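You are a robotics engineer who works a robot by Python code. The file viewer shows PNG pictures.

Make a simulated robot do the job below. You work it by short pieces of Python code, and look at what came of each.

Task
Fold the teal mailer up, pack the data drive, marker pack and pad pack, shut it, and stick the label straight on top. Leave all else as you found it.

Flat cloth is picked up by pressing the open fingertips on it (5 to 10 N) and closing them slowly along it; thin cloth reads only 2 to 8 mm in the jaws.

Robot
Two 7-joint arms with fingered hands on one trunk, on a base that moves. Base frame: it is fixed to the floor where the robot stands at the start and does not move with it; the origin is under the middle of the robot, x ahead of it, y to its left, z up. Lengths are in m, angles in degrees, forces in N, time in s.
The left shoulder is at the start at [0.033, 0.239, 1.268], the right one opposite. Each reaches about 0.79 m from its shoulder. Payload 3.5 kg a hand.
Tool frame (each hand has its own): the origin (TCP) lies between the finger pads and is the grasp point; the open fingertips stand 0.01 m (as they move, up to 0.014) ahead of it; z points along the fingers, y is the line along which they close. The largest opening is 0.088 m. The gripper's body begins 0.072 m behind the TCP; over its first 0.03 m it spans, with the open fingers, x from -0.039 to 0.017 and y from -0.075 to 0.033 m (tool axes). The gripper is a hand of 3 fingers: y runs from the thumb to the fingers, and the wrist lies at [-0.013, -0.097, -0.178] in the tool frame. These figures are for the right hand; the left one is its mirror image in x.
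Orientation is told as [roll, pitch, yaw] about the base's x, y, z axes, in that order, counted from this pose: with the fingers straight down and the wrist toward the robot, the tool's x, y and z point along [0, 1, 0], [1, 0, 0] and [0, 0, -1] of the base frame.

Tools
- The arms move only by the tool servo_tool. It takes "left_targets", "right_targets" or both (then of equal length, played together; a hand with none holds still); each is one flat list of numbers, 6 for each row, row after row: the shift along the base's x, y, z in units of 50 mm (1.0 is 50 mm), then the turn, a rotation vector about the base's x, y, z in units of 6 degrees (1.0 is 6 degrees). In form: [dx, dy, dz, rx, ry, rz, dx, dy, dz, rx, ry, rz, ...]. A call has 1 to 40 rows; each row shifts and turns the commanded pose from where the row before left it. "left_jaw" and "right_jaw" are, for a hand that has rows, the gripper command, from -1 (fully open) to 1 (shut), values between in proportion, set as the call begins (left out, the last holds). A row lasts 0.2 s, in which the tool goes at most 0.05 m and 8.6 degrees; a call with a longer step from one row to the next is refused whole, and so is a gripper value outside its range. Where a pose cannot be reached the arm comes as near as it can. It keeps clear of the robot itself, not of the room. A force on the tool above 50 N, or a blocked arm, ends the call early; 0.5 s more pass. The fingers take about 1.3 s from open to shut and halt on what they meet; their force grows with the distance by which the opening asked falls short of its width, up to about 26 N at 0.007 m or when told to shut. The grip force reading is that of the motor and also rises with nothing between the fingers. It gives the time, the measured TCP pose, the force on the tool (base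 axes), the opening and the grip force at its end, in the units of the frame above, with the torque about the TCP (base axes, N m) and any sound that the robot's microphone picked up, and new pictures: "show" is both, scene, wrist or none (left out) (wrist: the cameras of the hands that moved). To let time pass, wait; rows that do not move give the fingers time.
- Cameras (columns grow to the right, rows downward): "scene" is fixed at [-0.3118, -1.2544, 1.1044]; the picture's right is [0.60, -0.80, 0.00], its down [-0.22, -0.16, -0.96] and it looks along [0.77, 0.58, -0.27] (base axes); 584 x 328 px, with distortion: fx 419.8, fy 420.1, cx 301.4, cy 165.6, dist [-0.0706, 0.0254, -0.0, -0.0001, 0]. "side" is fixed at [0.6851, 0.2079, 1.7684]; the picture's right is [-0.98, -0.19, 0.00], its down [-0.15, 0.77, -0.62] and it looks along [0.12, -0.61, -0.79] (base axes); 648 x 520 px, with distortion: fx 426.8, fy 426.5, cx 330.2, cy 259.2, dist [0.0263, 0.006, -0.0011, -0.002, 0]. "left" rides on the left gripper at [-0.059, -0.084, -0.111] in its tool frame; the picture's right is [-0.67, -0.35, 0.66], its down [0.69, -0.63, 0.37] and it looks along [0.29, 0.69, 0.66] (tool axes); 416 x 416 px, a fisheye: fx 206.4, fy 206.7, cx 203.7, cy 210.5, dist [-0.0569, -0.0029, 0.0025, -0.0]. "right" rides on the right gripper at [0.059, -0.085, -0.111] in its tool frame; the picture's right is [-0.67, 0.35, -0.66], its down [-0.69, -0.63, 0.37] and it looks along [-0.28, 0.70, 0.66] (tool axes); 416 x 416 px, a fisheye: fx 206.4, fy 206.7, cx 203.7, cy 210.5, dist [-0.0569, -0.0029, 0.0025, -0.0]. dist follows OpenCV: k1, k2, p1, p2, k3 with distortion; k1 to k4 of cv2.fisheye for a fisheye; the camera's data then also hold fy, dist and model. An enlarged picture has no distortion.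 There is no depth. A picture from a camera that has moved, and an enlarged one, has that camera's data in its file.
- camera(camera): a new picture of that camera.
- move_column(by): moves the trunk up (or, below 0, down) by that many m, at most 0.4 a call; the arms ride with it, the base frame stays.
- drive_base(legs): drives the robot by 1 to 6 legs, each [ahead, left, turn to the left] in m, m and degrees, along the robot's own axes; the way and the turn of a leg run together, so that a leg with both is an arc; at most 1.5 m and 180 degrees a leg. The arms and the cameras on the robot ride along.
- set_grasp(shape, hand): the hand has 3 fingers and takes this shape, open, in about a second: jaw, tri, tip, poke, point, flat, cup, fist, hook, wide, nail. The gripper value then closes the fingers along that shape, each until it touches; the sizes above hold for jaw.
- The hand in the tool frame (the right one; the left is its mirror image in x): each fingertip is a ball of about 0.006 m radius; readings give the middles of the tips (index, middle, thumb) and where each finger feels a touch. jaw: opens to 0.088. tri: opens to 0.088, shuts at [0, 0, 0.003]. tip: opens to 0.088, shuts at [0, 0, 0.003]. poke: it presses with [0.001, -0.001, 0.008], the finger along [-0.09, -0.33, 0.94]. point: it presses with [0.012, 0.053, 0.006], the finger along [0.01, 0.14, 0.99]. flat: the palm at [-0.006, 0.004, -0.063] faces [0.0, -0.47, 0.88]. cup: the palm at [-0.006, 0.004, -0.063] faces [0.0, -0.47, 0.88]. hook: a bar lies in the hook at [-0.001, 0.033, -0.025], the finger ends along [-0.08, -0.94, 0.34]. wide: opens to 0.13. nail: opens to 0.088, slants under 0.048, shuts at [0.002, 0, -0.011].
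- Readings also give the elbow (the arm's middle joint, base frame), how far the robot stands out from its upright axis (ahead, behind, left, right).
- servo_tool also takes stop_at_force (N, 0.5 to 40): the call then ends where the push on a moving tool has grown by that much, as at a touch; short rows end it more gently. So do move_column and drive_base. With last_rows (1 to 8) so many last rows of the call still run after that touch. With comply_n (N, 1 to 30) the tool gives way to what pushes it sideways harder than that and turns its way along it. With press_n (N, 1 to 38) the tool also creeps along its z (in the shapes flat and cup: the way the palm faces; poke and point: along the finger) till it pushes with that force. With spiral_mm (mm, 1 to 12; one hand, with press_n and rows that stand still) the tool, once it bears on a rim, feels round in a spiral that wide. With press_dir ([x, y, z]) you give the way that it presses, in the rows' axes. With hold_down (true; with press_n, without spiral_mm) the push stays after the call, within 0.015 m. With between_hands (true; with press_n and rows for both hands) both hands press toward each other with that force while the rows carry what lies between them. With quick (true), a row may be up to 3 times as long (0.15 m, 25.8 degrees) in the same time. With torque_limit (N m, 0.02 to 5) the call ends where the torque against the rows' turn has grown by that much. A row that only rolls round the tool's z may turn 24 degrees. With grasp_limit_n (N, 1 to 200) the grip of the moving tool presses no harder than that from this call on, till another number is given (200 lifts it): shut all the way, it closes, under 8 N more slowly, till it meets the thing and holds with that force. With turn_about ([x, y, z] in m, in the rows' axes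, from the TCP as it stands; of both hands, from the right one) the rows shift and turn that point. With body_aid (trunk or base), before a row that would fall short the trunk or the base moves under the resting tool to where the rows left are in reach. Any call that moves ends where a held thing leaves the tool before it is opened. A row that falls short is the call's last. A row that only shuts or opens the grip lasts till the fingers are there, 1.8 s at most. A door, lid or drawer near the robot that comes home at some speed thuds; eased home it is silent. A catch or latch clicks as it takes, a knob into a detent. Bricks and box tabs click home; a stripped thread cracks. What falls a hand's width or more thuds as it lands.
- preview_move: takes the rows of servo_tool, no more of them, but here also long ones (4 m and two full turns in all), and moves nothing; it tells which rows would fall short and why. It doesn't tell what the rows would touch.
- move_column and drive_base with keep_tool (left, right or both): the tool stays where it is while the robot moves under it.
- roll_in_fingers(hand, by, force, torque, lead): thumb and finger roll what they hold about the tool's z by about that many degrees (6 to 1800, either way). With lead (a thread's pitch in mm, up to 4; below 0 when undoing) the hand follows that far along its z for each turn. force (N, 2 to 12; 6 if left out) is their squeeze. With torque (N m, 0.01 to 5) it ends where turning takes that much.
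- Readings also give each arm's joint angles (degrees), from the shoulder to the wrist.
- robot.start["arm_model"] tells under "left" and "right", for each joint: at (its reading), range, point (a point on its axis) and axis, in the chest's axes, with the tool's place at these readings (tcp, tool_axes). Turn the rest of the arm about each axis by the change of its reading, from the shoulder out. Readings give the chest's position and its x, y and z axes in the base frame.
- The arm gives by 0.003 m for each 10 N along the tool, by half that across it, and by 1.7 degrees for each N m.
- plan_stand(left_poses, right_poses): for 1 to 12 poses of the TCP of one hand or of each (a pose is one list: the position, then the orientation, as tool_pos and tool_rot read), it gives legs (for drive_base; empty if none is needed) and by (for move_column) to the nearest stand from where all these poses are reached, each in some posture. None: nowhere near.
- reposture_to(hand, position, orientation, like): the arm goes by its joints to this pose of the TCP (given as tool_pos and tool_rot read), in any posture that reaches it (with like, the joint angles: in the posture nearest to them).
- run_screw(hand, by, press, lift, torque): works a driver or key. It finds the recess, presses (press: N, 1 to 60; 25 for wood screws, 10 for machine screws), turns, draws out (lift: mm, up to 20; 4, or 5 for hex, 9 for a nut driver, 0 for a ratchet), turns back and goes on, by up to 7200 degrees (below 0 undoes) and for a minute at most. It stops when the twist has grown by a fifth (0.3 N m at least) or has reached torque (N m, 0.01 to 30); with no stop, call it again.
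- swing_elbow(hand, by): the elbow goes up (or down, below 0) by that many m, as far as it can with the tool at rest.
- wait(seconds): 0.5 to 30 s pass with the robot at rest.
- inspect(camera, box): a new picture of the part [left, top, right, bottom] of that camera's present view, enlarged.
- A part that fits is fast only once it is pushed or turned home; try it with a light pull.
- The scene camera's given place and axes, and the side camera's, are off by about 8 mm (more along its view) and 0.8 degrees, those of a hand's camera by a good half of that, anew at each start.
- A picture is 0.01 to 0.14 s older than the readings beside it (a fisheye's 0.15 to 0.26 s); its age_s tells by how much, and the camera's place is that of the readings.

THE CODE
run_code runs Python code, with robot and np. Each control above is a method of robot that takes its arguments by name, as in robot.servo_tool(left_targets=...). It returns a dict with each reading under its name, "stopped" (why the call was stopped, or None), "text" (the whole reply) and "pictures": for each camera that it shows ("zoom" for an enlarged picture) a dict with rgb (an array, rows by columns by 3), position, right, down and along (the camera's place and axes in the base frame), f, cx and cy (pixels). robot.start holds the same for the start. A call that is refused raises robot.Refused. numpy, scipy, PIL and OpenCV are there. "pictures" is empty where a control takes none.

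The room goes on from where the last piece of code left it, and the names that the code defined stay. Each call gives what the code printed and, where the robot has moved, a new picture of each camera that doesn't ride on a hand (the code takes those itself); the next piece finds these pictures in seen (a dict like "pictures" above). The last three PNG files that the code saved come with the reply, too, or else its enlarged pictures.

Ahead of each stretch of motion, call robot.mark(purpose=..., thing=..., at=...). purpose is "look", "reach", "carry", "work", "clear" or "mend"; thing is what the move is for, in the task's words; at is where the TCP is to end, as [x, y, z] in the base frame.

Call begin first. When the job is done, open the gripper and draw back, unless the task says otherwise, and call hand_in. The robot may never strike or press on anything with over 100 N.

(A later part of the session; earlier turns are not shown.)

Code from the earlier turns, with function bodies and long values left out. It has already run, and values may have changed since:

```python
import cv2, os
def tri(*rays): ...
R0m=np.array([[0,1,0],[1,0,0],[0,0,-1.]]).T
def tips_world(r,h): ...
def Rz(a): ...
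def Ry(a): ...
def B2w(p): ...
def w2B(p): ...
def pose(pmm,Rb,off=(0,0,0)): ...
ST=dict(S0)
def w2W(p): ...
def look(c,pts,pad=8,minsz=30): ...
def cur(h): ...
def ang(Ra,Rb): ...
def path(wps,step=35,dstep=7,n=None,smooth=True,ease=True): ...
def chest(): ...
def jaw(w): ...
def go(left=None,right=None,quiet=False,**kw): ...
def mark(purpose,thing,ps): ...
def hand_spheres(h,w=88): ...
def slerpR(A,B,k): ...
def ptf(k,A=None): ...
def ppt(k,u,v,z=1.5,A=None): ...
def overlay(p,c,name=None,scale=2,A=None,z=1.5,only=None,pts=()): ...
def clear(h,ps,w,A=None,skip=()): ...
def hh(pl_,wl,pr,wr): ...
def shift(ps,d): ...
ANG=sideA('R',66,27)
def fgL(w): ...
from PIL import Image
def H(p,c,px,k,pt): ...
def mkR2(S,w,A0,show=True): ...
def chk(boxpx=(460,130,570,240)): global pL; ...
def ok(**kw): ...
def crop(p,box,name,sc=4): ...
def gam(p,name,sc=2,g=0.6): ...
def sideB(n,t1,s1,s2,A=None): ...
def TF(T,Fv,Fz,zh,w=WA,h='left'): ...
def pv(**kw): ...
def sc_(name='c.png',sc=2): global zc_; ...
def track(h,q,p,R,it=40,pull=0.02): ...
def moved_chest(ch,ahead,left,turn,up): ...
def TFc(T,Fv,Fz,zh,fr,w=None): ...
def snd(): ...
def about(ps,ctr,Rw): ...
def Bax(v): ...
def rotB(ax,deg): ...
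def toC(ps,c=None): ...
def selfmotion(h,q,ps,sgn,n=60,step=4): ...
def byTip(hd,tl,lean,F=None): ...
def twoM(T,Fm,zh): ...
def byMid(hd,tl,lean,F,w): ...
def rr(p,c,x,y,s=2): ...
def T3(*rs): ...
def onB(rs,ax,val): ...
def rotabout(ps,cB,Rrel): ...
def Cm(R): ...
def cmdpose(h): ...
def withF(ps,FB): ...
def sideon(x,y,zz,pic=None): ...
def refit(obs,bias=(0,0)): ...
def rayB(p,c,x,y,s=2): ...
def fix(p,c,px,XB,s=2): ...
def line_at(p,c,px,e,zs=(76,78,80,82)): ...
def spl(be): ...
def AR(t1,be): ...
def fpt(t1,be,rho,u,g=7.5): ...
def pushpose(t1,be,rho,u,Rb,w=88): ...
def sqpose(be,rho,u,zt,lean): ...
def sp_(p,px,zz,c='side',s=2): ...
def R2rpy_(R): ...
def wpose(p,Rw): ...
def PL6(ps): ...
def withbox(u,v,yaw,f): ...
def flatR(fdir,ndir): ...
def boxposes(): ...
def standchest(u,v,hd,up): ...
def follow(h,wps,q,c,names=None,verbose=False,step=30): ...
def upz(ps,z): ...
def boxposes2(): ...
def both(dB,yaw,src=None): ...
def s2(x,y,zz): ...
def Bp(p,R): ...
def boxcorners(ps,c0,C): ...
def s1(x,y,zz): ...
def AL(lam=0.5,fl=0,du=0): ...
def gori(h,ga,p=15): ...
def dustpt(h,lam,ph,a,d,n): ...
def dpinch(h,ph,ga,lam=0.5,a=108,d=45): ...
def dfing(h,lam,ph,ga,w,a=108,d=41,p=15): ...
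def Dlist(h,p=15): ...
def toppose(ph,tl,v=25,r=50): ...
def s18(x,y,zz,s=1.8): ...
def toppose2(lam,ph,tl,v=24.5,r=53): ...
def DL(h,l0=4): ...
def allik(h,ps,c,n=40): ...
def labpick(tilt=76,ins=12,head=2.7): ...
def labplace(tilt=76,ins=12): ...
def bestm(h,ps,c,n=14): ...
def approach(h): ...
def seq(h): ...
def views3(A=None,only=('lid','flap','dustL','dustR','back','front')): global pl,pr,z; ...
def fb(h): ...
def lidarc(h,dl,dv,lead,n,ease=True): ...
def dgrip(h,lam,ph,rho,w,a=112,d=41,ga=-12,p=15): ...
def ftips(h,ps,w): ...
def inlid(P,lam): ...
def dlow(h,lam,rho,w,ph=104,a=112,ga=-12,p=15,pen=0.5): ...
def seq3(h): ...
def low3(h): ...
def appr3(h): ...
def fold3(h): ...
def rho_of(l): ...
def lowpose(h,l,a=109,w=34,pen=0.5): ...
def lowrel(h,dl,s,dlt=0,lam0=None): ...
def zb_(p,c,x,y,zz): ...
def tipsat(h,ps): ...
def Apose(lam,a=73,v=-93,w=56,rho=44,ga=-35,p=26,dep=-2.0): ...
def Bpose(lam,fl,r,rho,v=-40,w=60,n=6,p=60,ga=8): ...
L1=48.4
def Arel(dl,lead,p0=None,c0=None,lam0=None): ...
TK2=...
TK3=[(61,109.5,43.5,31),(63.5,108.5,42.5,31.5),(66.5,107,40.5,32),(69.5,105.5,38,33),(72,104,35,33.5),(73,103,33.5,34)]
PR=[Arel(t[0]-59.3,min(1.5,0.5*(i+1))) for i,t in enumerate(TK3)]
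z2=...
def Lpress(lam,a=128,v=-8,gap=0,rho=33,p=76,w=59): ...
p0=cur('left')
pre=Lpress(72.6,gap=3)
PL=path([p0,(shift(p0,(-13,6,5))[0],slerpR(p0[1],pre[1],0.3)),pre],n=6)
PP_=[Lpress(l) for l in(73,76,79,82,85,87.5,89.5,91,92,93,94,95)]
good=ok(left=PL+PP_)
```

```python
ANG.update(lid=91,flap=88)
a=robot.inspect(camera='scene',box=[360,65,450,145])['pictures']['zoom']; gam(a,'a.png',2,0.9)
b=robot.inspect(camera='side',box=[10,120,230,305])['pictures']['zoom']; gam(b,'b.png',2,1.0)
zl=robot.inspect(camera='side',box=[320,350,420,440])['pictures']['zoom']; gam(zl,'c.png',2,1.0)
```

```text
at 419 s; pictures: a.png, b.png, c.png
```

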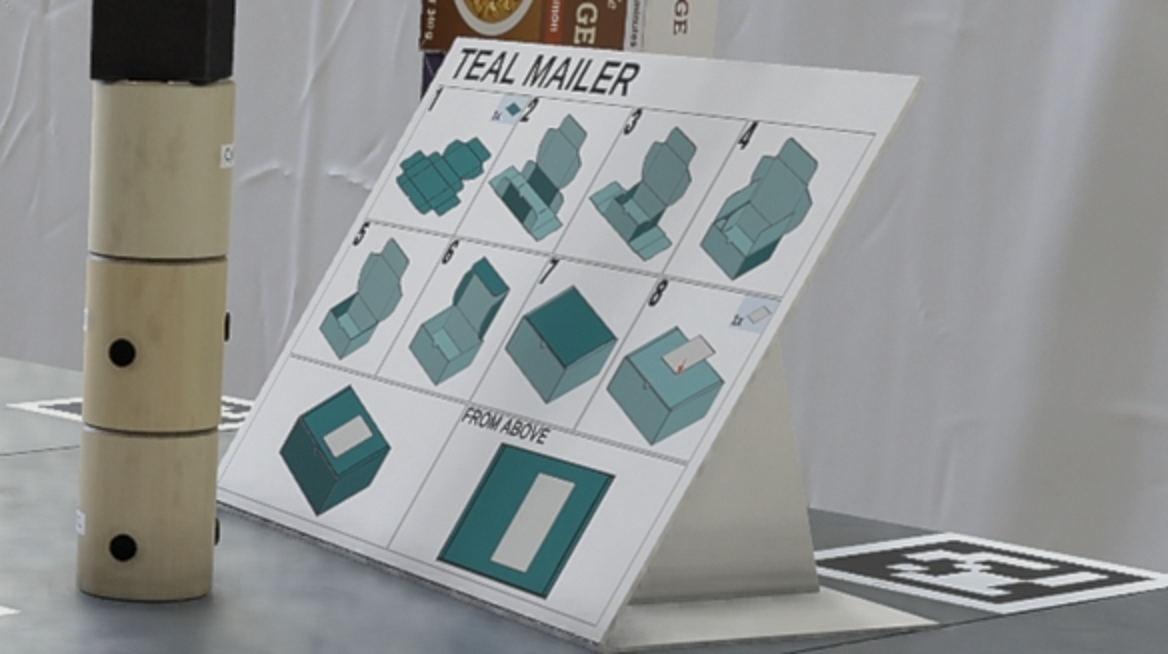

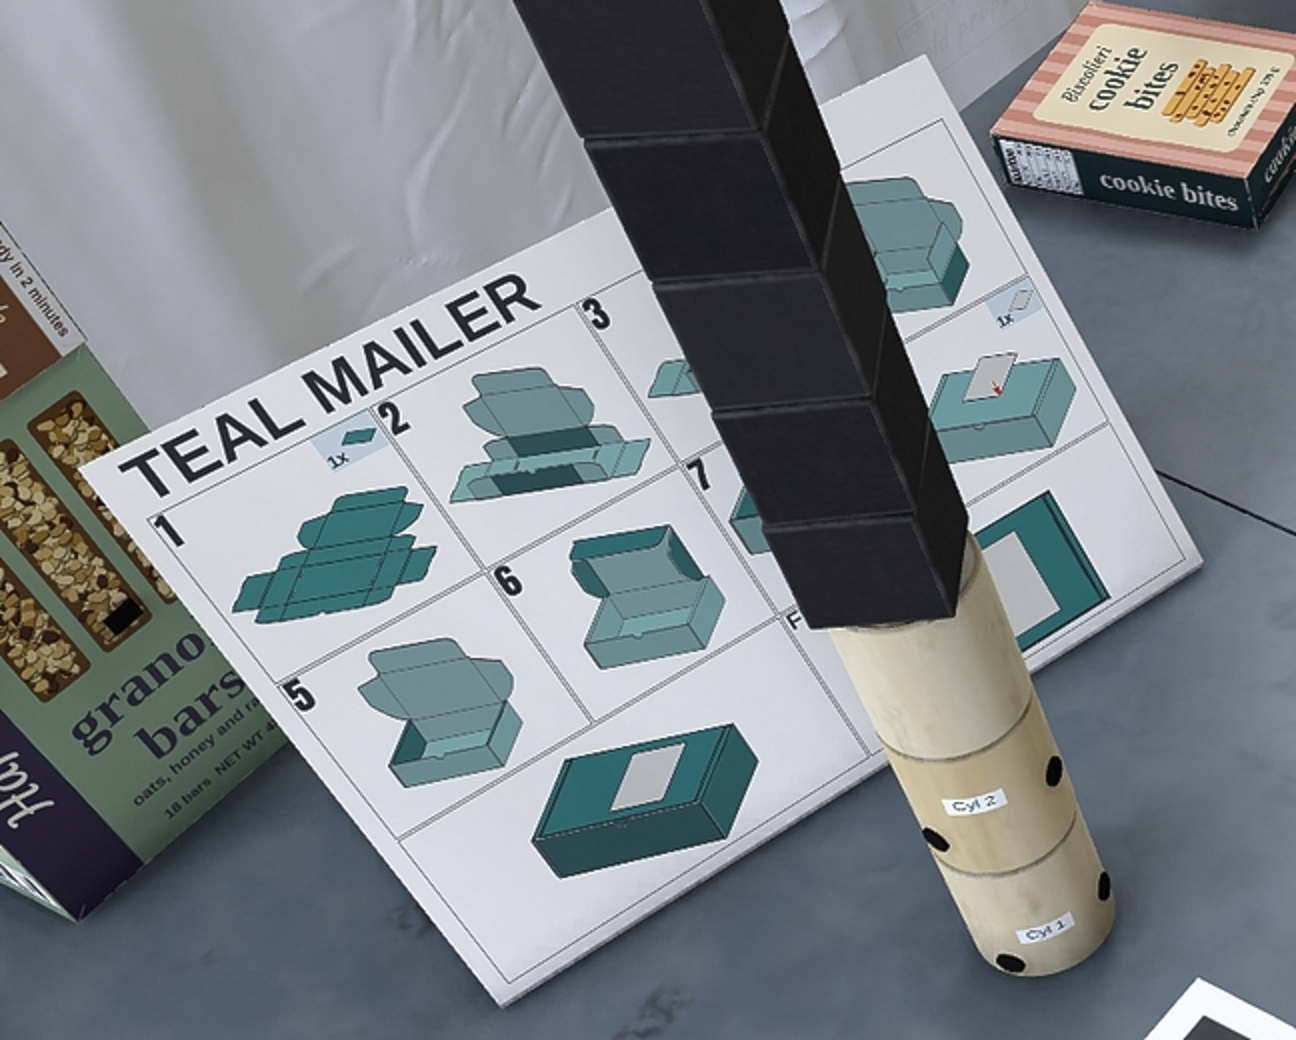

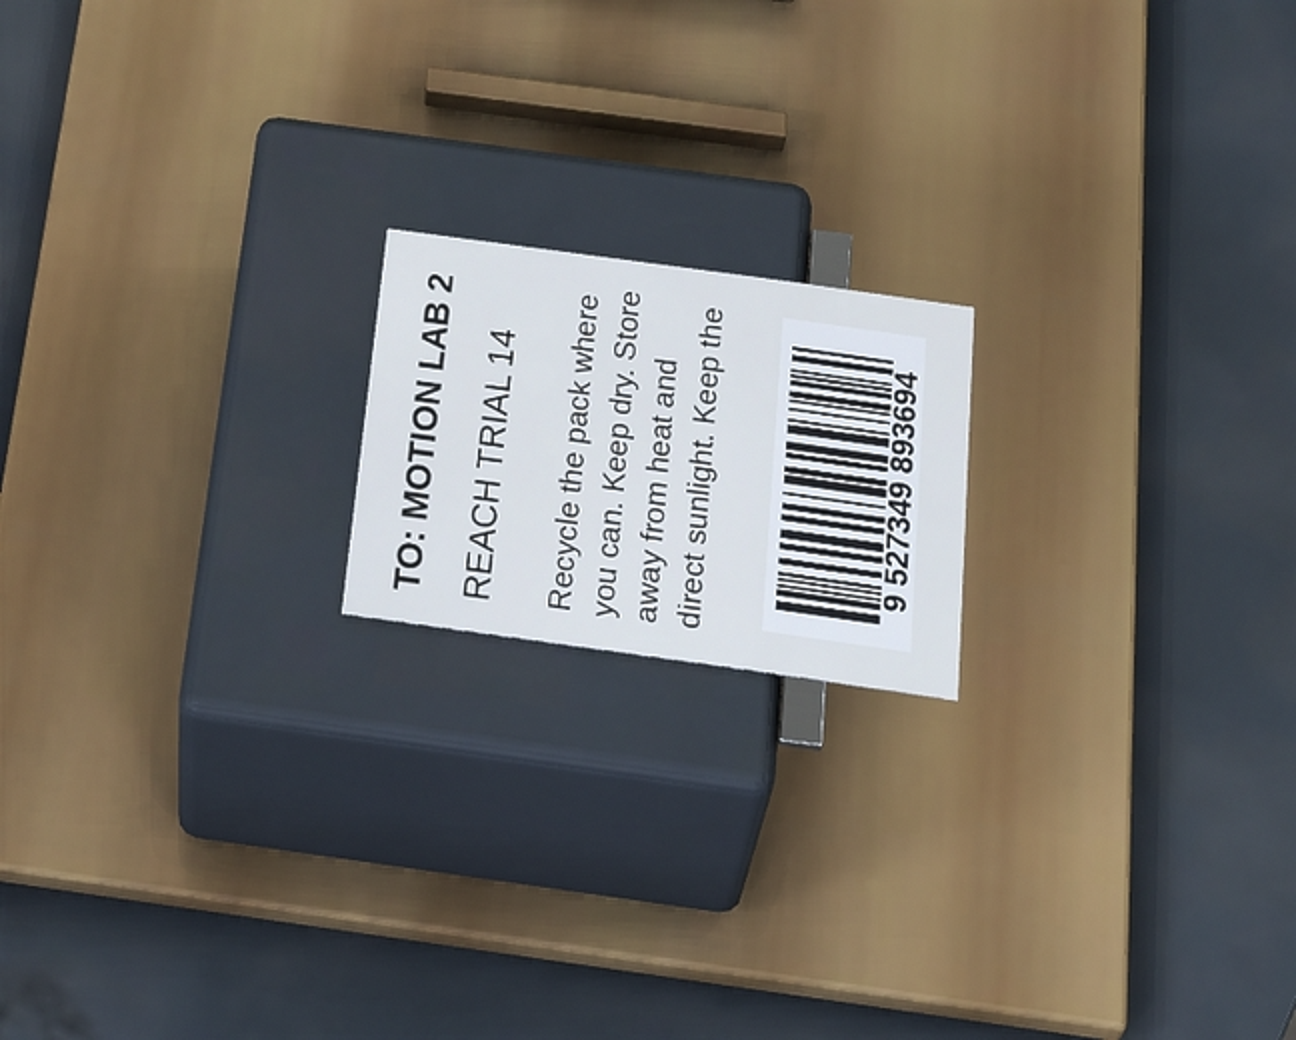

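```python
zs=robot.inspect(camera='scene',box=[180,112,260,160])['pictures']['zoom']; gam(zs,'a.png',2,0.9)
def wz(p,c,x,y,zz,s=2):
    o,d=rr(p,c,x,y,s); return o+d*(zz-o[2])/d[2]
LC={k:wz(zl,'side',*px,0.8445) for k,px in dict(FR=(388,229),NR=(974,307),NL=(958,701),FL=(342,614)).items()}
for k in LC: print(k,LC[k].round(4))
ax=(LC['FR']+LC['FL']-LC['NR']-LC['NL'])/2; print('len',np.linalg.norm(ax),'yaw',np.degrees(np.arctan2(ax[1],ax[0])),'wid',np.linalg.norm(LC['NL']-LC['NR']),np.linalg.norm(LC['FL']-LC['FR']))
print('bar',wz(zl,'side',852,234,0.843).round(4),wz(zl,'side',823,745,0.843).round(4))
near=(LC['NR']+LC['NL'])/2-[0.002,0,0]; LY=np.degrees(np.arctan2(ax[1],ax[0]))
def labpick(tilt=78,dh=-15,ins=12,dz=1.0,back=0):
    R=Rz(LY+dh)@Ry(-tilt)@R0m
    return (near+Rz(LY)@np.array([ins/1000,0,dz/1000])-R@np.array([0.001,-0.002,0.003])-Rz(LY+dh)@np.array([back/1000,0,0]),R)
def envclear(ps,w):
    S=hand_spheres('left',w); c=ps[0]+S[:,:3]/1000@ps[1].T; r_=S[:,3]; cw=w2W(c)
    tb=np.sqrt(np.maximum(-132-cw[:,0],0)**2+np.maximum(cw[:,2],0)**2)-r_
    bp=np.array([(556,-88),(576,-467),(804,-457),(786,-76)],np.float32); dp=np.array([(747,-207),(626,-213),(620,-98),(741,-90)],np.float32)
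    def pr_(poly,top):
        d2=np.array([max(0,-cv2.pointPolygonTest(poly,(float(a*1000),float(b*1000)),True)) for a,b in c[:,:2]]); return np.hypot(d2,np.maximum(c[:,2]*1000-top,0))-r_
    b=pr_(bp,778); d=pr_(dp,843)
    return dict(table=(round(tb.min()),int(tb.argmin())),board=round(b.min()),disp=(round(d.min()),int(d.argmin())))
ch=chest()
for tilt,dh in((76,0),(72,0),(78,-15),(80,-22),(74,-10)):
    ps=labpick(tilt,dh); print(tilt,dh,envclear(ps,24),envclear(ps,0))
    for q,m,e in allik('left',ps,ch,16)[::2]: print('     ',q.round(),round(m),e.round())
```

```text
FR [ 0.7185 -0.1887  0.8445]
NR [ 0.6038 -0.1939  0.8445]
NL [ 0.6001 -0.117   0.8445]
FL [ 0.7149 -0.112   0.8445]
len 0.11489051627319873 yaw 2.557536994081104 wid 0.07697605130291404 0.07680220564801171
bar [ 0.6286 -0.2052  0.843 ] [ 0.6237 -0.1049  0.843 ]
76 0 {'table': (2, 49), 'board': 38, 'disp': (10, 0)} {'table': (2, 49), 'board': 41, 'disp': (7, 0)}
      [  42.   71.  -96.   93.   -5. -132. -164.] 8 [185. 502. -71.]
      [ -0.  51. -25.  92.  69.  79. -68.] 52 [  64.  469. -198.]
      [ -4.  20.   9.  92.  41.  41. -43.] 43 [  43.  352. -281.]
      [  0.   5.  26.  92.   4.  30. -12.] 28 [  66.  281. -298.]
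72 0 {'table': (13, 49), 'board': 42, 'disp': (11, 0)} {'table': (13, 49), 'board': 45, 'disp': (7, 23)}
      [ 24.  72. -68.  97.  83. 111. -76.] 47 [135. 514. -97.]
      [ -2.  51. -22.  95.  75.  73. -69.] 49 [  55.  471. -197.]
78 -15 {'table': (16, 48), 'board': 36, 'disp': (9, 0)} {'table': (16, 48), 'board': 38, 'disp': (7, 23)}
      [  46.   73. -106.   87.  -17. -128. -152.] 20 [187. 504. -59.]
      [  5.  64. -41.  86.  63.  86. -50.] 58 [  82.  504. -146.]
      [ -6.  33.   3.  85.  30.  48. -21.] 56 [  35.  409. -251.]
      [  3.   6.  36.  86. -39.  43.  29.] 29 [  79.  291. -295.]
80 -22 {'table': (17, 48), 'board': 33, 'disp': (9, 0)} {'table': (17, 48), 'board': 34, 'disp': (6, 23)}
      [  17.   70.  -61.   81.  -58. -100. -164.] 8 [ 116.  513. -113.]
      [  8.  66. -45.  81.  56.  89. -41.] 63 [  91.  506. -139.]
      [  4.  10.  37.  81. -45.  53.  33.] 33 [  85.  309. -291.]
      [ 29.  -6.  81.  82. 127. -84. -88.] 17 [ 191.  229. -263.]
74 -10 {'table': (21, 49), 'board': 40, 'disp': (10, 0)} {'table': (21, 49), 'board': 43, 'disp': (7, 23)}
      [ -2.  57. -26.  91.  68.  72. -54.] 53 [  55.  488. -175.]
      [ -6.  47. -12.  91. -88. -58. 164.] 8 [  37.  458. -212.]
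      [ -7.  30.   5.  91.  41.  40. -31.] 53 [  28.  396. -259.]
      [ -5.  20.  16.  91.  18.  32. -11.] 43 [  37.  352. -281.]
      [  16.   -9.   59.   92.  127.  -49. -106.] 14 [ 134.  214. -286.]
at 419 s; pictures: a.png
```

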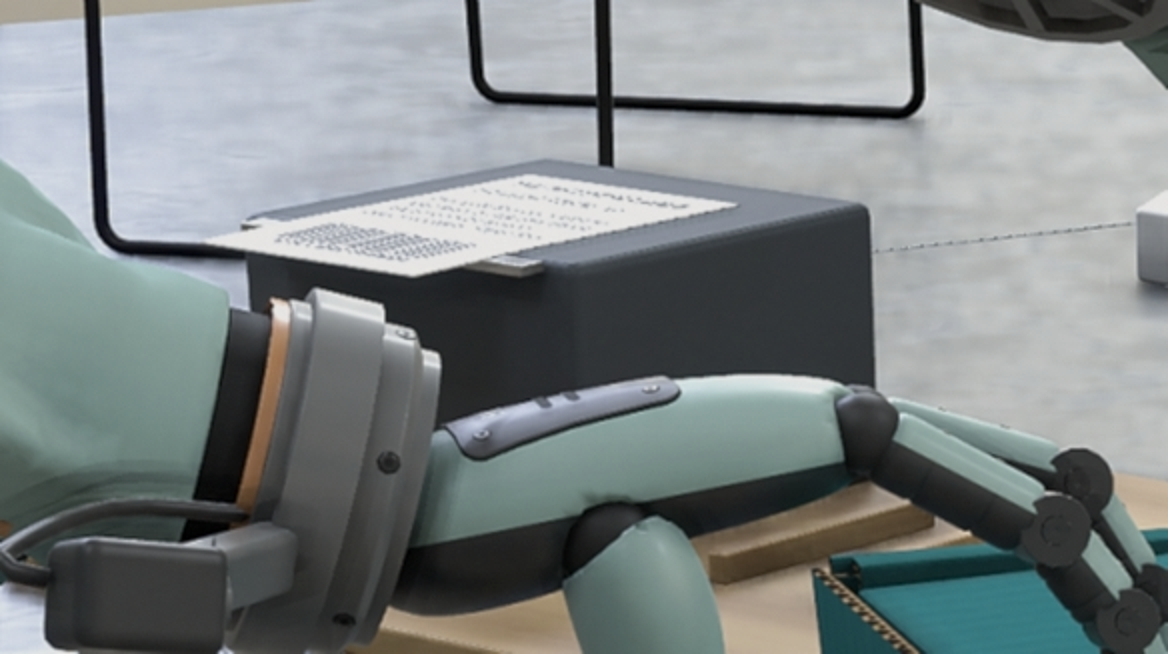

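```python
for k,a_,b_ in(('NL',(958,701),(206,242)),('NR',(974,307),(415,276)),('FL',(342,614),(537,175)),('FR',(388,229),(738,204))):
    print(k,tri(rr(zl,'side',*a_),rr(zs,'scene',*b_)))
TL,DH=76,-13
g=labpick(TL,DH); pre=labpick(TL,DH,back=50,dz=6)
p0=cur('left')
Lw=[p0,shift(p0,(-10,5,28)),Bp((-135,130,135),slerpR(p0[1],g[1],0.45)),Bp((-190,330,112),slerpR(p0[1],g[1],0.88)),pre]
print(w2B(pre[0]).round(),w2B(g[0]).round())
PL=path(Lw,step=38,dstep=7.5); print(len(PL))
print([envclear(p,26 if i>3 else 60) for i,p in enumerate(PL)][::2])
print([list(clear('left',p,26 if i>3 else 60,skip=('base',)).items())[0] for i,p in enumerate(PL)][:9])
print(pv(left=PL+[g]))
out,q2=follow('left',Lw+[g],np.array(ST['left_joint angles'],float),ch,verbose=True)
```

```text
NL (array([ 0.6008, -0.1179,  0.8439]), np.float64(0.000949519581440175))
NR (array([ 0.6038, -0.1941,  0.8441]), np.float64(7.55623649586387e-05))
FL (array([ 0.7156, -0.1125,  0.8448]), np.float64(0.000886340931531706))
FR (array([ 0.7182, -0.188 ,  0.8455]), np.float64(0.000340531967136579))
[-165.  420.   93.] [-117.  436.   88.]
17
[{'table': (55, 0), 'board': 175, 'disp': (357, 44)}, {'table': (78, 0), 'board': 174, 'disp': (350, 44)}, {'table': (107, 0), 'board': 170, 'disp': (306, 28)}, {'table': (112, 0), 'board': 163, 'disp': (249, 23)}, {'table': (107, 0), 'board': 145, 'disp': (195, 23)}, {'table': (98, 0), 'board': 124, 'disp': (152, 23)}, {'table': (88, 2), 'board': 101, 'disp': (125, 23)}, {'table': (75, 8), 'board': 73, 'disp': (94, 23)}, {'table': (60, 9), 'board': 50, 'disp': (54, 23)}]
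[('lid', (21, 23)), ('front', (36, 23)), ('front', (45, 0)), ('front', (54, 0)), ('front', (59, 0)), ('front', (68, 0)), ('front', (78, 0)), ('front', (97, 0)), ('table', (107, 0))]
every row is in reach
0 err 0.0 margin 21 [ 42.  40. -71. 123.  -2. -89. 125.] elbowC [ 254.  388. -166.] wristC [ 296.  104. -174.]
1 err 0.0 margin 9 [  30.   59.  -71.  135.  -23. -100.  134.] elbowC [ 179.  473. -142.] wristC [ 243.  197. -190.]
2 err 0.0 margin 2 [   9.   77.  -64.  118.  -44. -109.  170.] elbowC [ 81. 528. -90.] wristC [ 219.  361. -279.]
3 err 0.0 margin 0 [-10.  60. -26.  97. -74. -79. 172.] elbowC [  21.  497. -162.] wristC [ 261.  439. -309.]
4 err 0.0 margin 0 [ -3.  55. -24.  88. -80. -71. 172.] elbowC [  53.  484. -181.] wristC [ 310.  452. -307.]
at 419 s; pictures: scene, side
```

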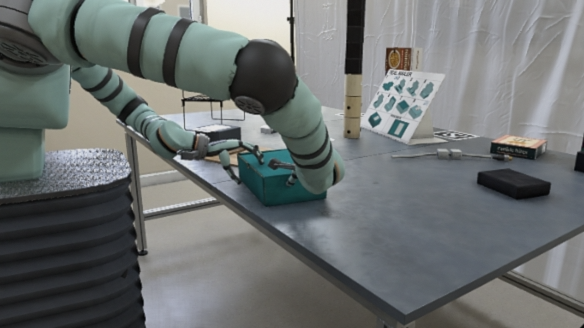

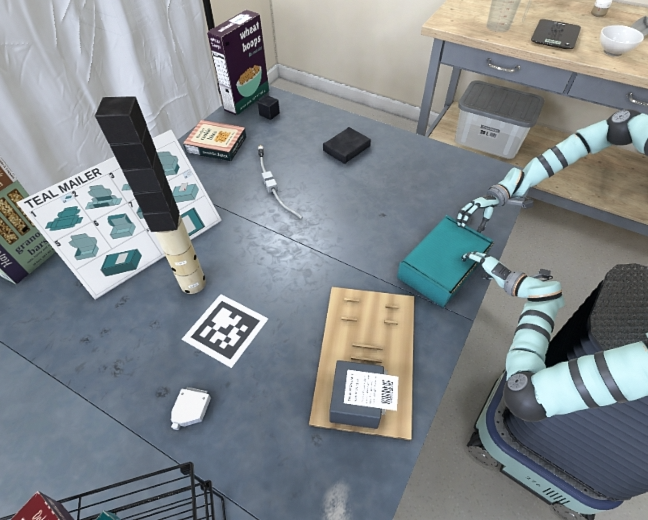

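```python
print([envclear(p,60) for p in PL][-3:])
mark('reach','label',pre)
if ok(left=PL): r=go(left=PL)
print(w2B(pre[0]).round(1), ST['text'].split('\n')[0:3])
z=look('side',np.array([B2w(np.array(p,float)) for p in [(-100,-140,0),(-100,140,0),(100,-140,0),(100,140,0),(0,-130,90)]]))
overlay(z,'side','a.png',scale=1.7,A=AL(90,90,90),only=('lid','front','outR','outL'),z=0)
pl=robot.camera(camera='left')['pictures']['left']; pr=robot.camera(camera='right')['pictures']['right']
a=overlay(pl,'left',None,2,only=('base',),pts=[w2B(LC[k]-[0.002,0,0]) for k in LC]); b=overlay(pr,'right',None,2,A=AL(90,90,90),only=('lid','front','outR'),z=0)
im=Image.new('RGB',(1664,832)); im.paste(a,(0,0)); im.paste(b,(832,0)); im.save('c.png')
```

```text
[{'table': (63, 0), 'board': 63, 'disp': (97, 23)}, {'table': (57, 0), 'board': 46, 'disp': (78, 23)}, {'table': (52, 0), 'board': 34, 'disp': (60, 23)}]
t 422.8 stopped None
left B [-163.4  422.    88.8] z [ 0.92  0.31 -0.26] y [0.24 0.09 0.97] F_B [0.3 0.1 0.2] w 0.0605 grip 0.1 q [ -8.  63. -30.  97. -70. -82. 173.]
    tips [[-150.8, 421.1, 121.9], [-154.3, 434.4, 122.7], [-169.0, 419.7, 53.4]]
right B [  -8.5 -113.7   77. ] z [-0.09  0.73 -0.68] y [0.57 0.59 0.56] F_B [-0.2 -0.3 -0.8] w 0.055 grip 0.1 q [ 73.  51. -99.  79.  32.  40.  51.]
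    tips [[6.9, -89.0, 96.6], [17.6, -94.2, 90.2], [-28.1, -133.7, 55.4]]
   | left joints allow a turn about the tool's z of: [130.0, -240.0]
[-164.6  419.5   93.3] ['t: 422.8', 'left_tool_pos: [0.5625, -0.1449, 0.8487]', 'left_tool_rot: [-1.4, -75.1, -9.3]']
at 423 s; pictures: scene, side, a.png, c.png
```

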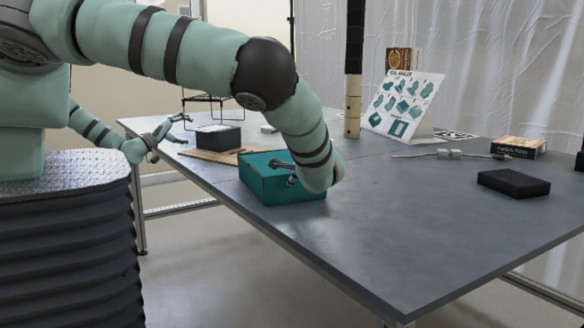

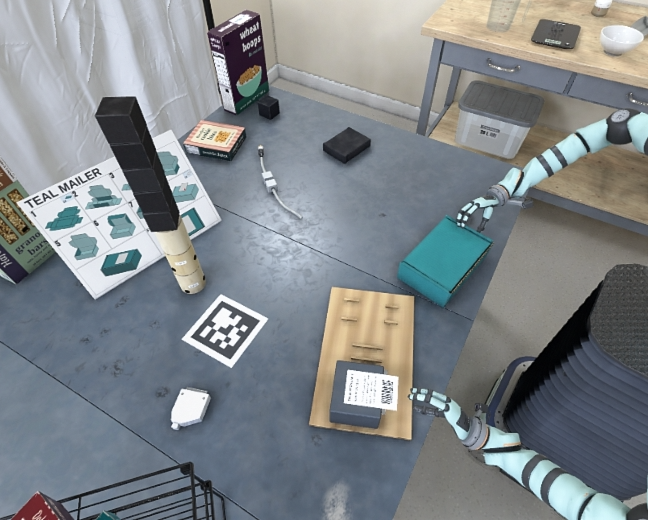

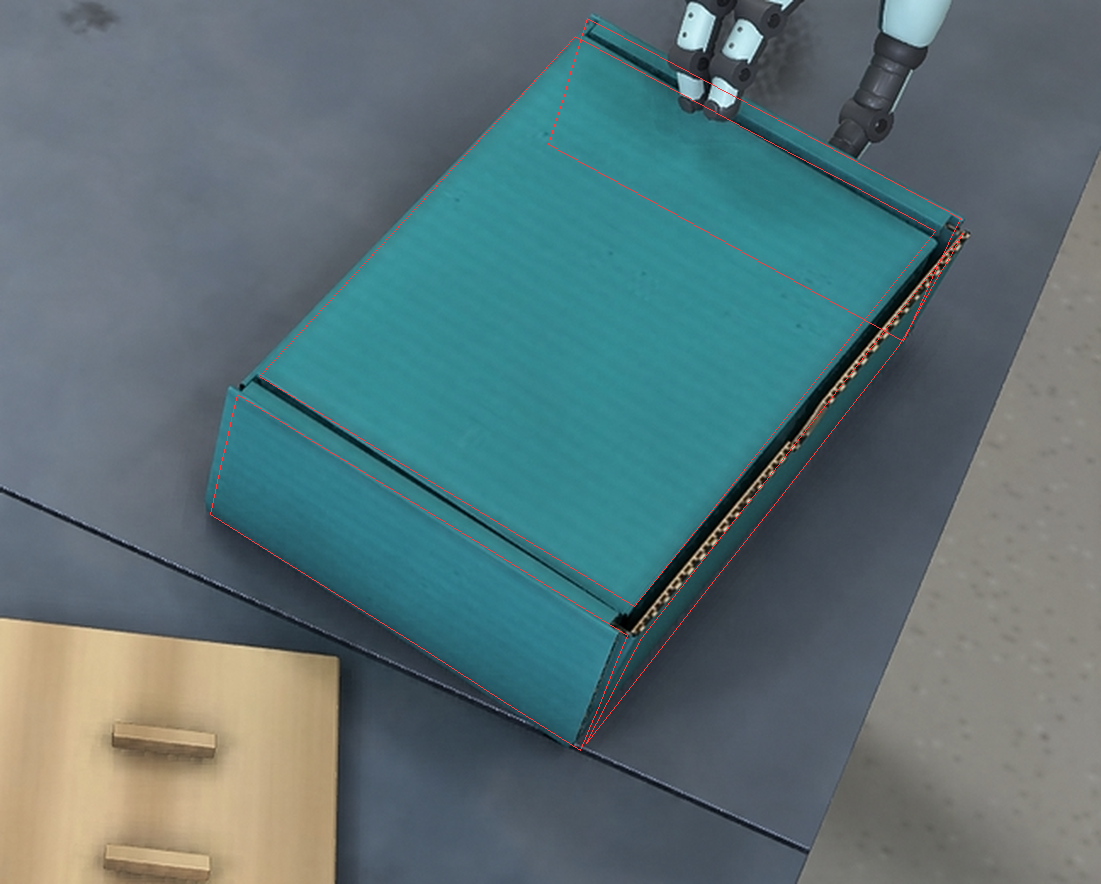

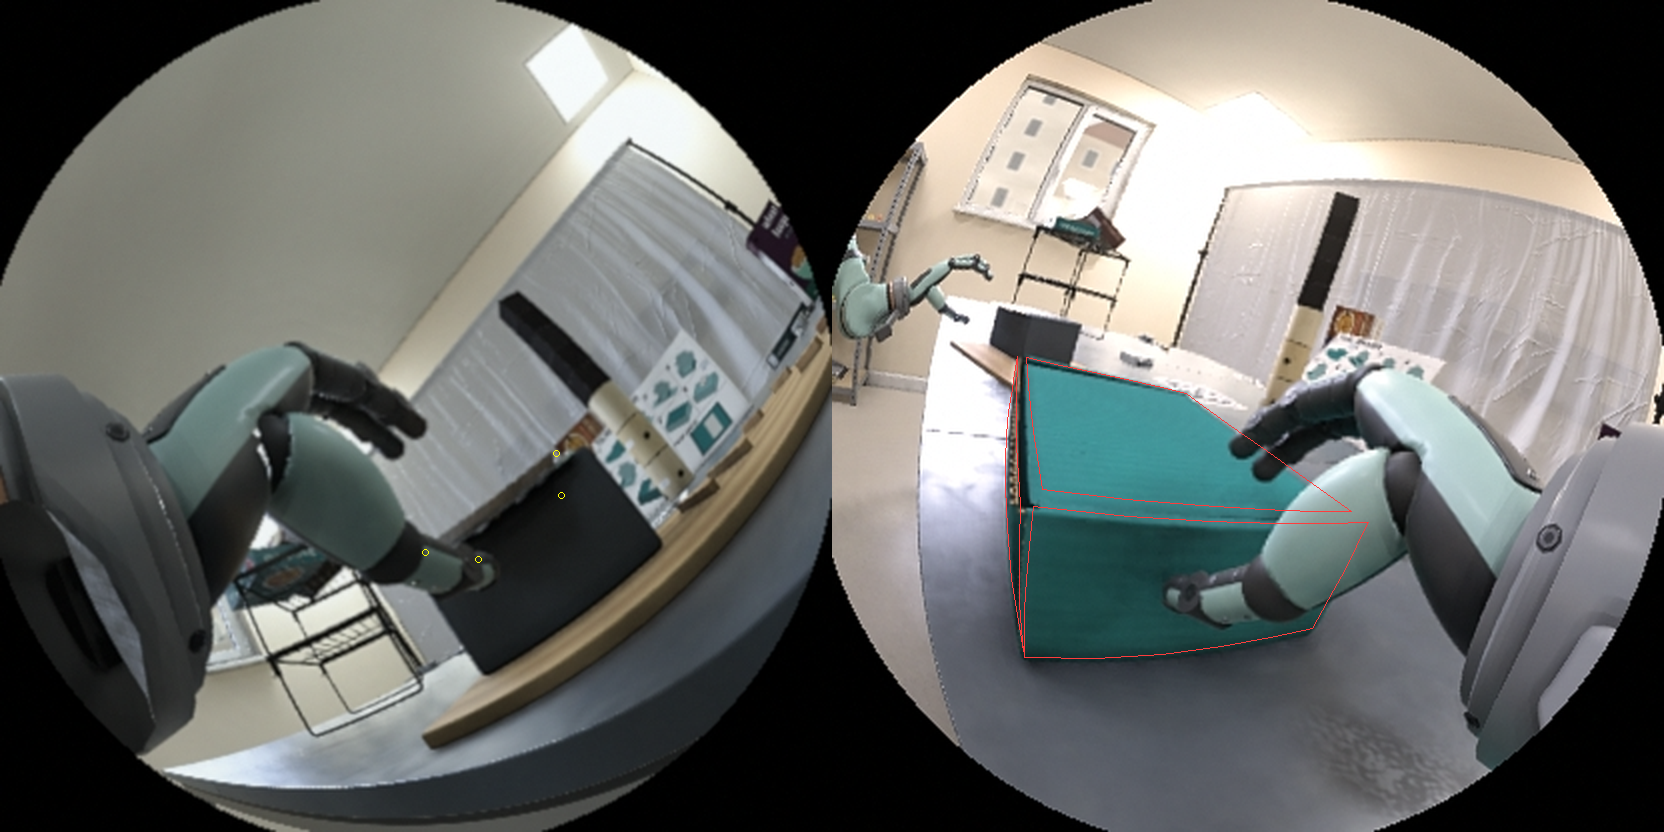

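```python
tp=tips_world(ST,'left')
pts=np.vstack([tp,[LC[k] for k in LC]])
z=look('side',pts,pad=8); overlay(z,'side','a.png',scale=1.6,only=('base',),pts=[w2B(p) for p in tp])
zs=look('scene',pts,pad=6); overlay(zs,'scene','b.png',scale=2,only=('base',),pts=[w2B(p) for p in pts])
zc=robot.inspect(camera='left',box=[185,195,325,335])['pictures']['zoom']
a=np.clip(255*(zc['rgb']/255.)**0.55,0,255).astype(np.uint8); zc2=dict(zc); zc2['rgb']=a
overlay(zc2,'left','c.png',scale=2,only=('base',),pts=[w2B(LC[k]) for k in LC])
print(pv(left=path([cur('left'),g],n=5)))
```

```text
every row is in reach
at 423 s; pictures: scene, side, a.png, b.png, c.png
```

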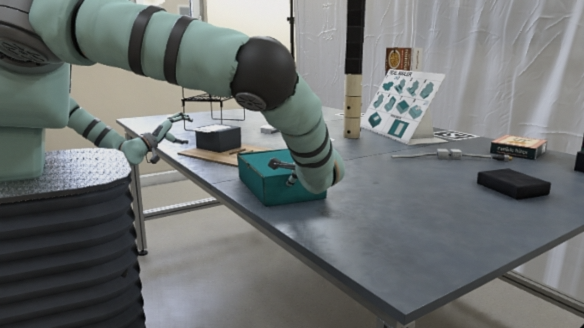

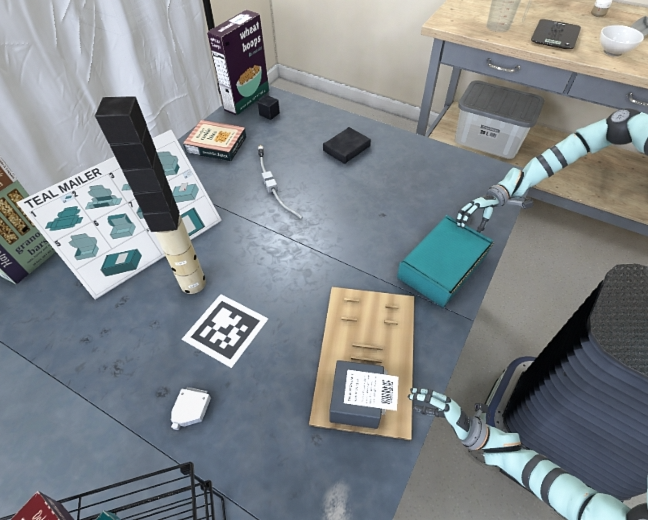

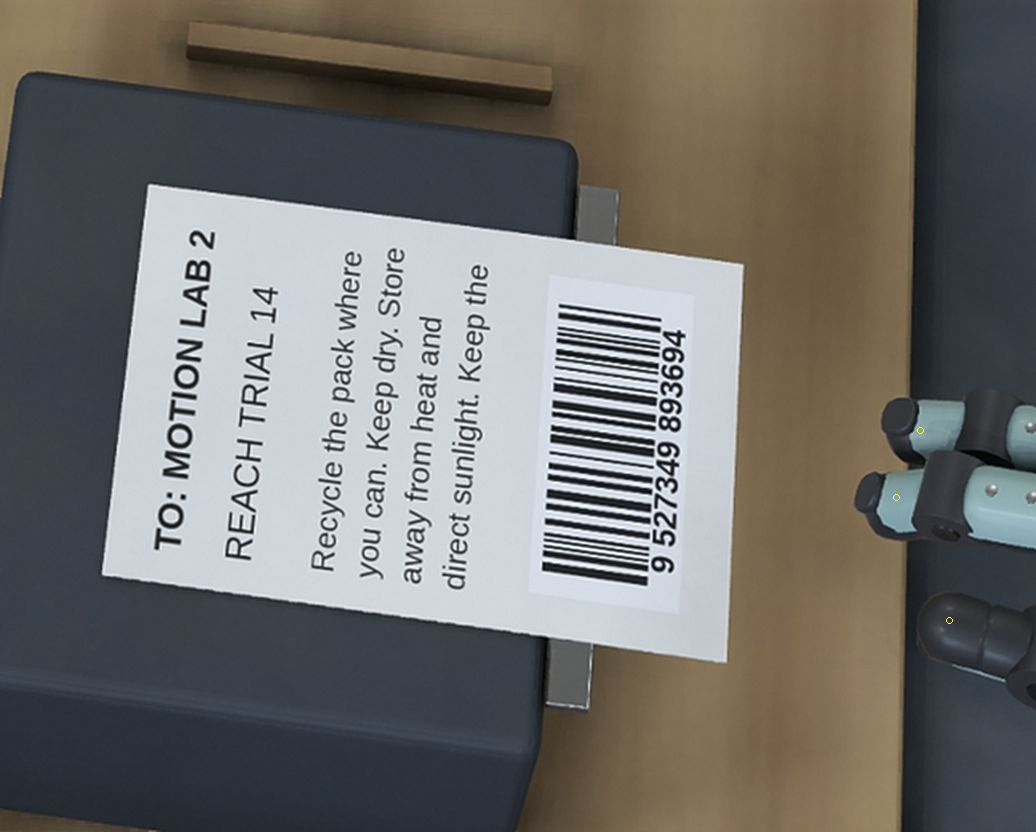

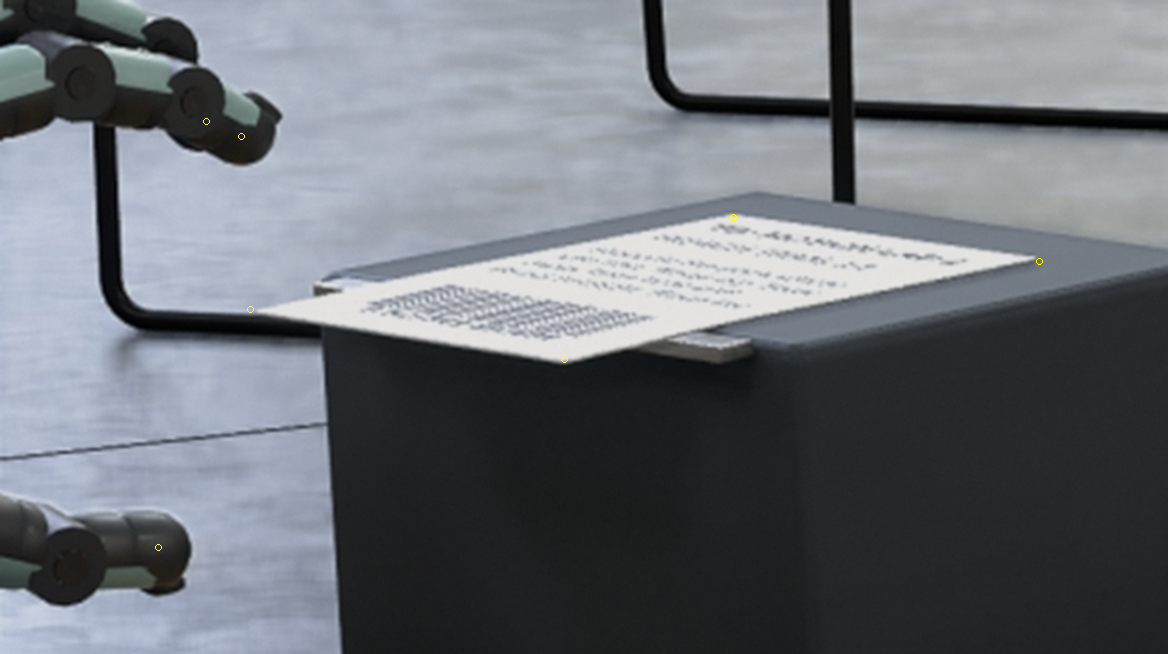

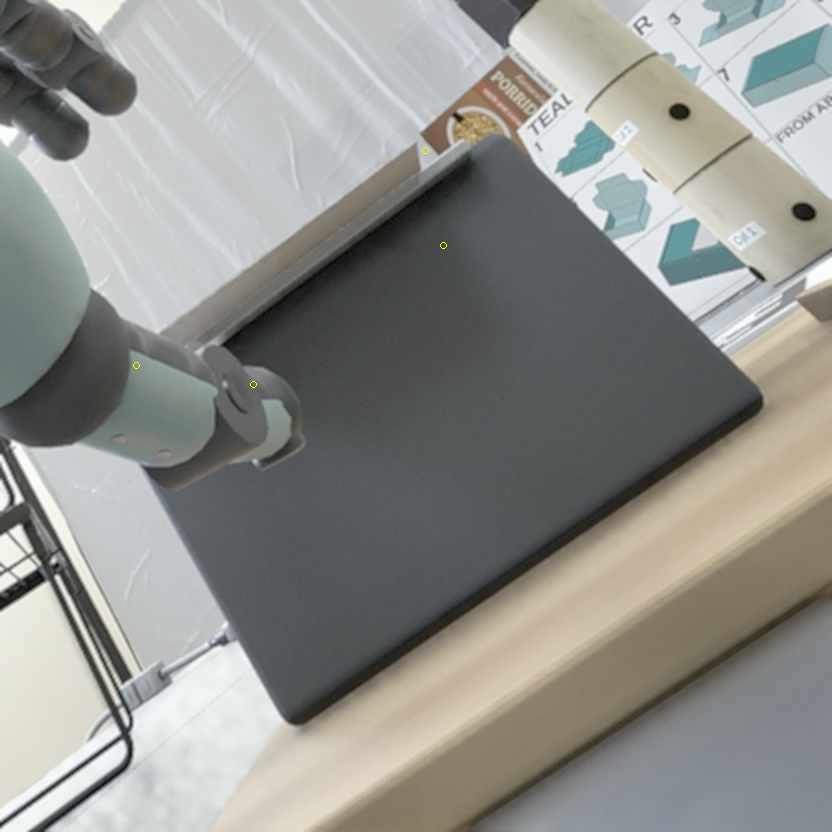

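```python
g=labpick(TL,DH,ins=13.5,dz=0.8)
PL=path([cur('left'),g],n=6)
mark('reach','label',g)
if ok(left=PL): r=go(left=PL,left_jaw=jaw(20))
print('err mm',((cur('left')[0]-g[0])*1000).round(1),'deg',ang(cur('left')[1],g[1]),ST['left_tool_rot'],envclear(cur('left'),20))
tp=tips_world(ST,'left'); pts=np.vstack([tp,[LC[k] for k in LC]])
zs=look('scene',pts,pad=8); overlay(zs,'scene','b.png',scale=2,only=('base',),pts=[w2B(p) for p in tp])
z=look('side',pts,pad=12); overlay(z,'side','a.png',scale=1.4,only=('base',),pts=[w2B(p) for p in tp])
```

```text
t 425.1 stopped None
left B [-116.2  434.4   87.7] z [ 0.92  0.32 -0.25] y [0.23 0.08 0.97] F_B [-0.   0.2  0.6] w 0.0199 grip 0.0 q [  0.  60. -32.  89. -71. -77. 173.]
    tips [[-107.6, 432.9, 102.6], [-112.6, 444.9, 102.3], [-118.2, 434.1, 70.5]]
right B [  -8.2 -113.8   76.9] z [-0.09  0.73 -0.68] y [0.57 0.59 0.56] F_B [-0.4  0.   0.2] w 0.055 grip 0.0 q [ 73.  51. -99.  79.  32.  40.  51.]
    tips [[7.1, -89.1, 96.5], [17.9, -94.3, 90.1], [-27.8, -133.8, 55.3]]
   | left joints allow a turn about the tool's z of: [130.0, -250.0]
err mm [-1.2 -1.9 -0.4] deg 0.38853675016242145 [1.3, -75.8, -11.6] {'table': (18, 48), 'board': 38, 'disp': (9, 0)}
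at 425 s; pictures: scene, side, b.png, a.png
```

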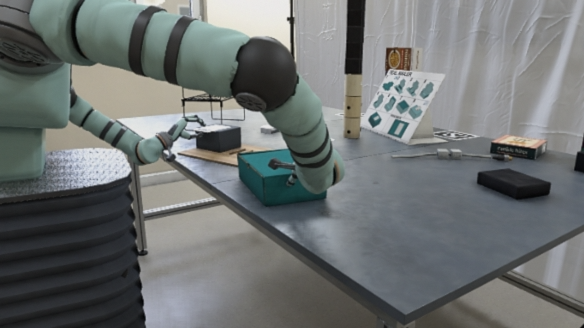

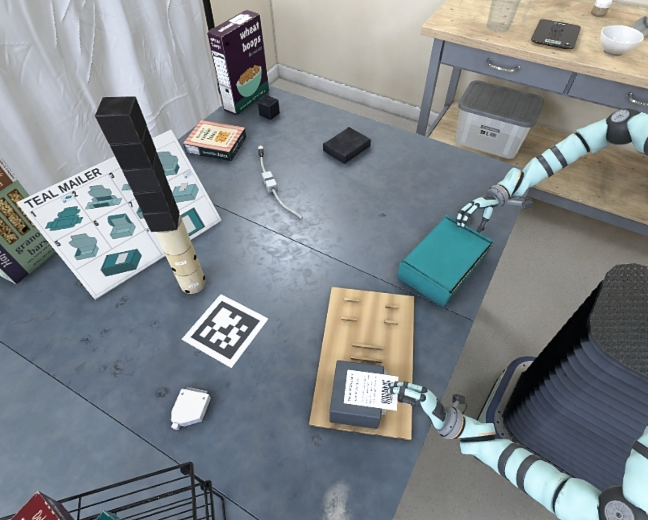

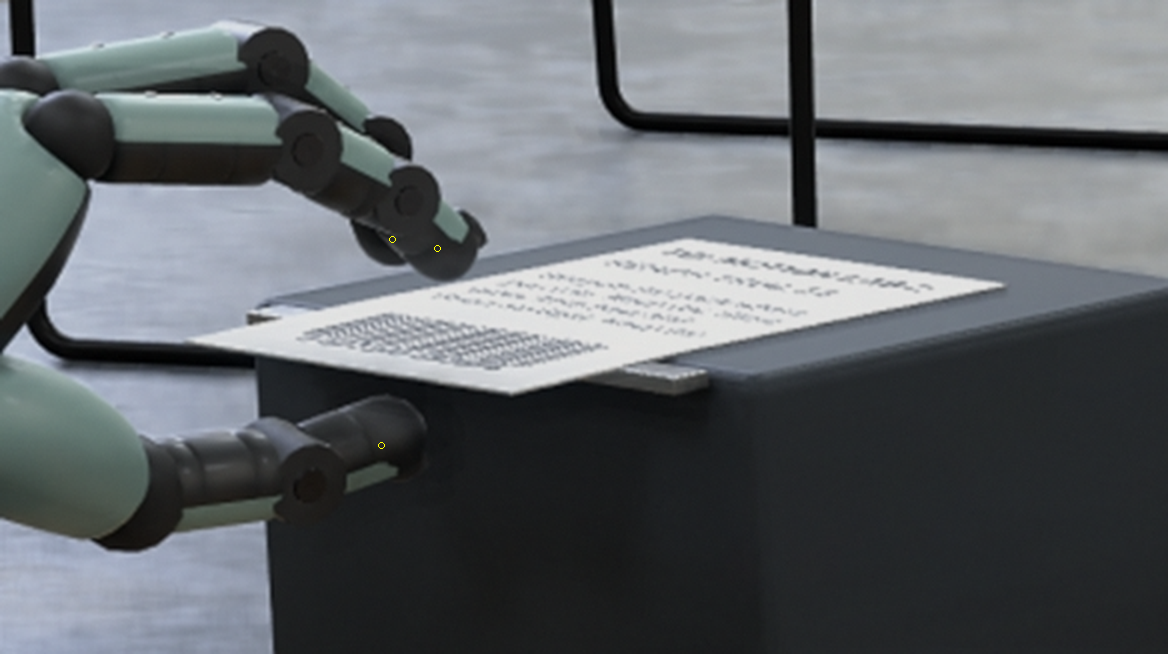

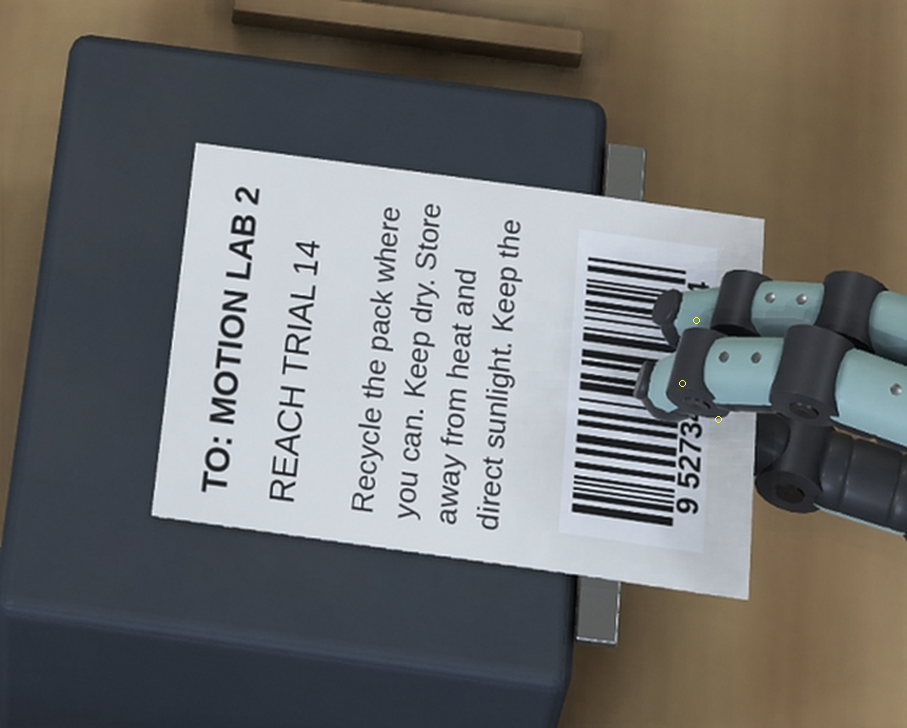

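```python
mark('reach','label',cur('left'))
r=go(left=[cur('left')],left_jaw=1,grasp_limit_n=15)
tp=tips_world(ST,'left'); pts=np.vstack([tp,[LC[k] for k in LC]])
zs=look('scene',pts,pad=8); gam(zs,'b.png',2,0.9)
z=look('side',pts,pad=12); gam(z,'a.png',1,1)
print(ST['left_ft_torque'])
```

```text
t 426.6 stopped None
left B [-116.1  434.6   87.8] z [ 0.92  0.32 -0.25] y [0.23 0.08 0.97] F_B [0.2 1.  0.8] w 0.0002 grip 15.6 q [  0.  60. -32.  89. -71. -77. 173.]
    tips [[-110.6, 429.7, 88.9], [-116.1, 443.8, 90.1], [-116.1, 434.0, 79.6]]
right B [  -8.1 -113.7   76.8] z [-0.09  0.73 -0.68] y [0.57 0.59 0.56] F_B [-0.4 -0.8  0.8] w 0.055 grip 0.2 q [ 73.  51. -99.  79.  32.  40.  51.]
    tips [[7.2, -89.0, 96.4], [18.0, -94.2, 90.0], [-27.7, -133.8, 55.2]]
   | left_mean force: [-0.43, 0.06, 0.19]
   | left_touch: [[-0.0072, -0.0009, 0.0038], [0.0085, -0.0007, 0.0032], [0.0, -0.0031, 0.0007]]
   | right_mean force: [0.11, 0.13, -0.08]
   | left joints allow a turn about the tool's z of: [130.0, -250.0]
[-0.06, -0.01, -0.01]
at 427 s; pictures: scene, side, b.png, a.png
```

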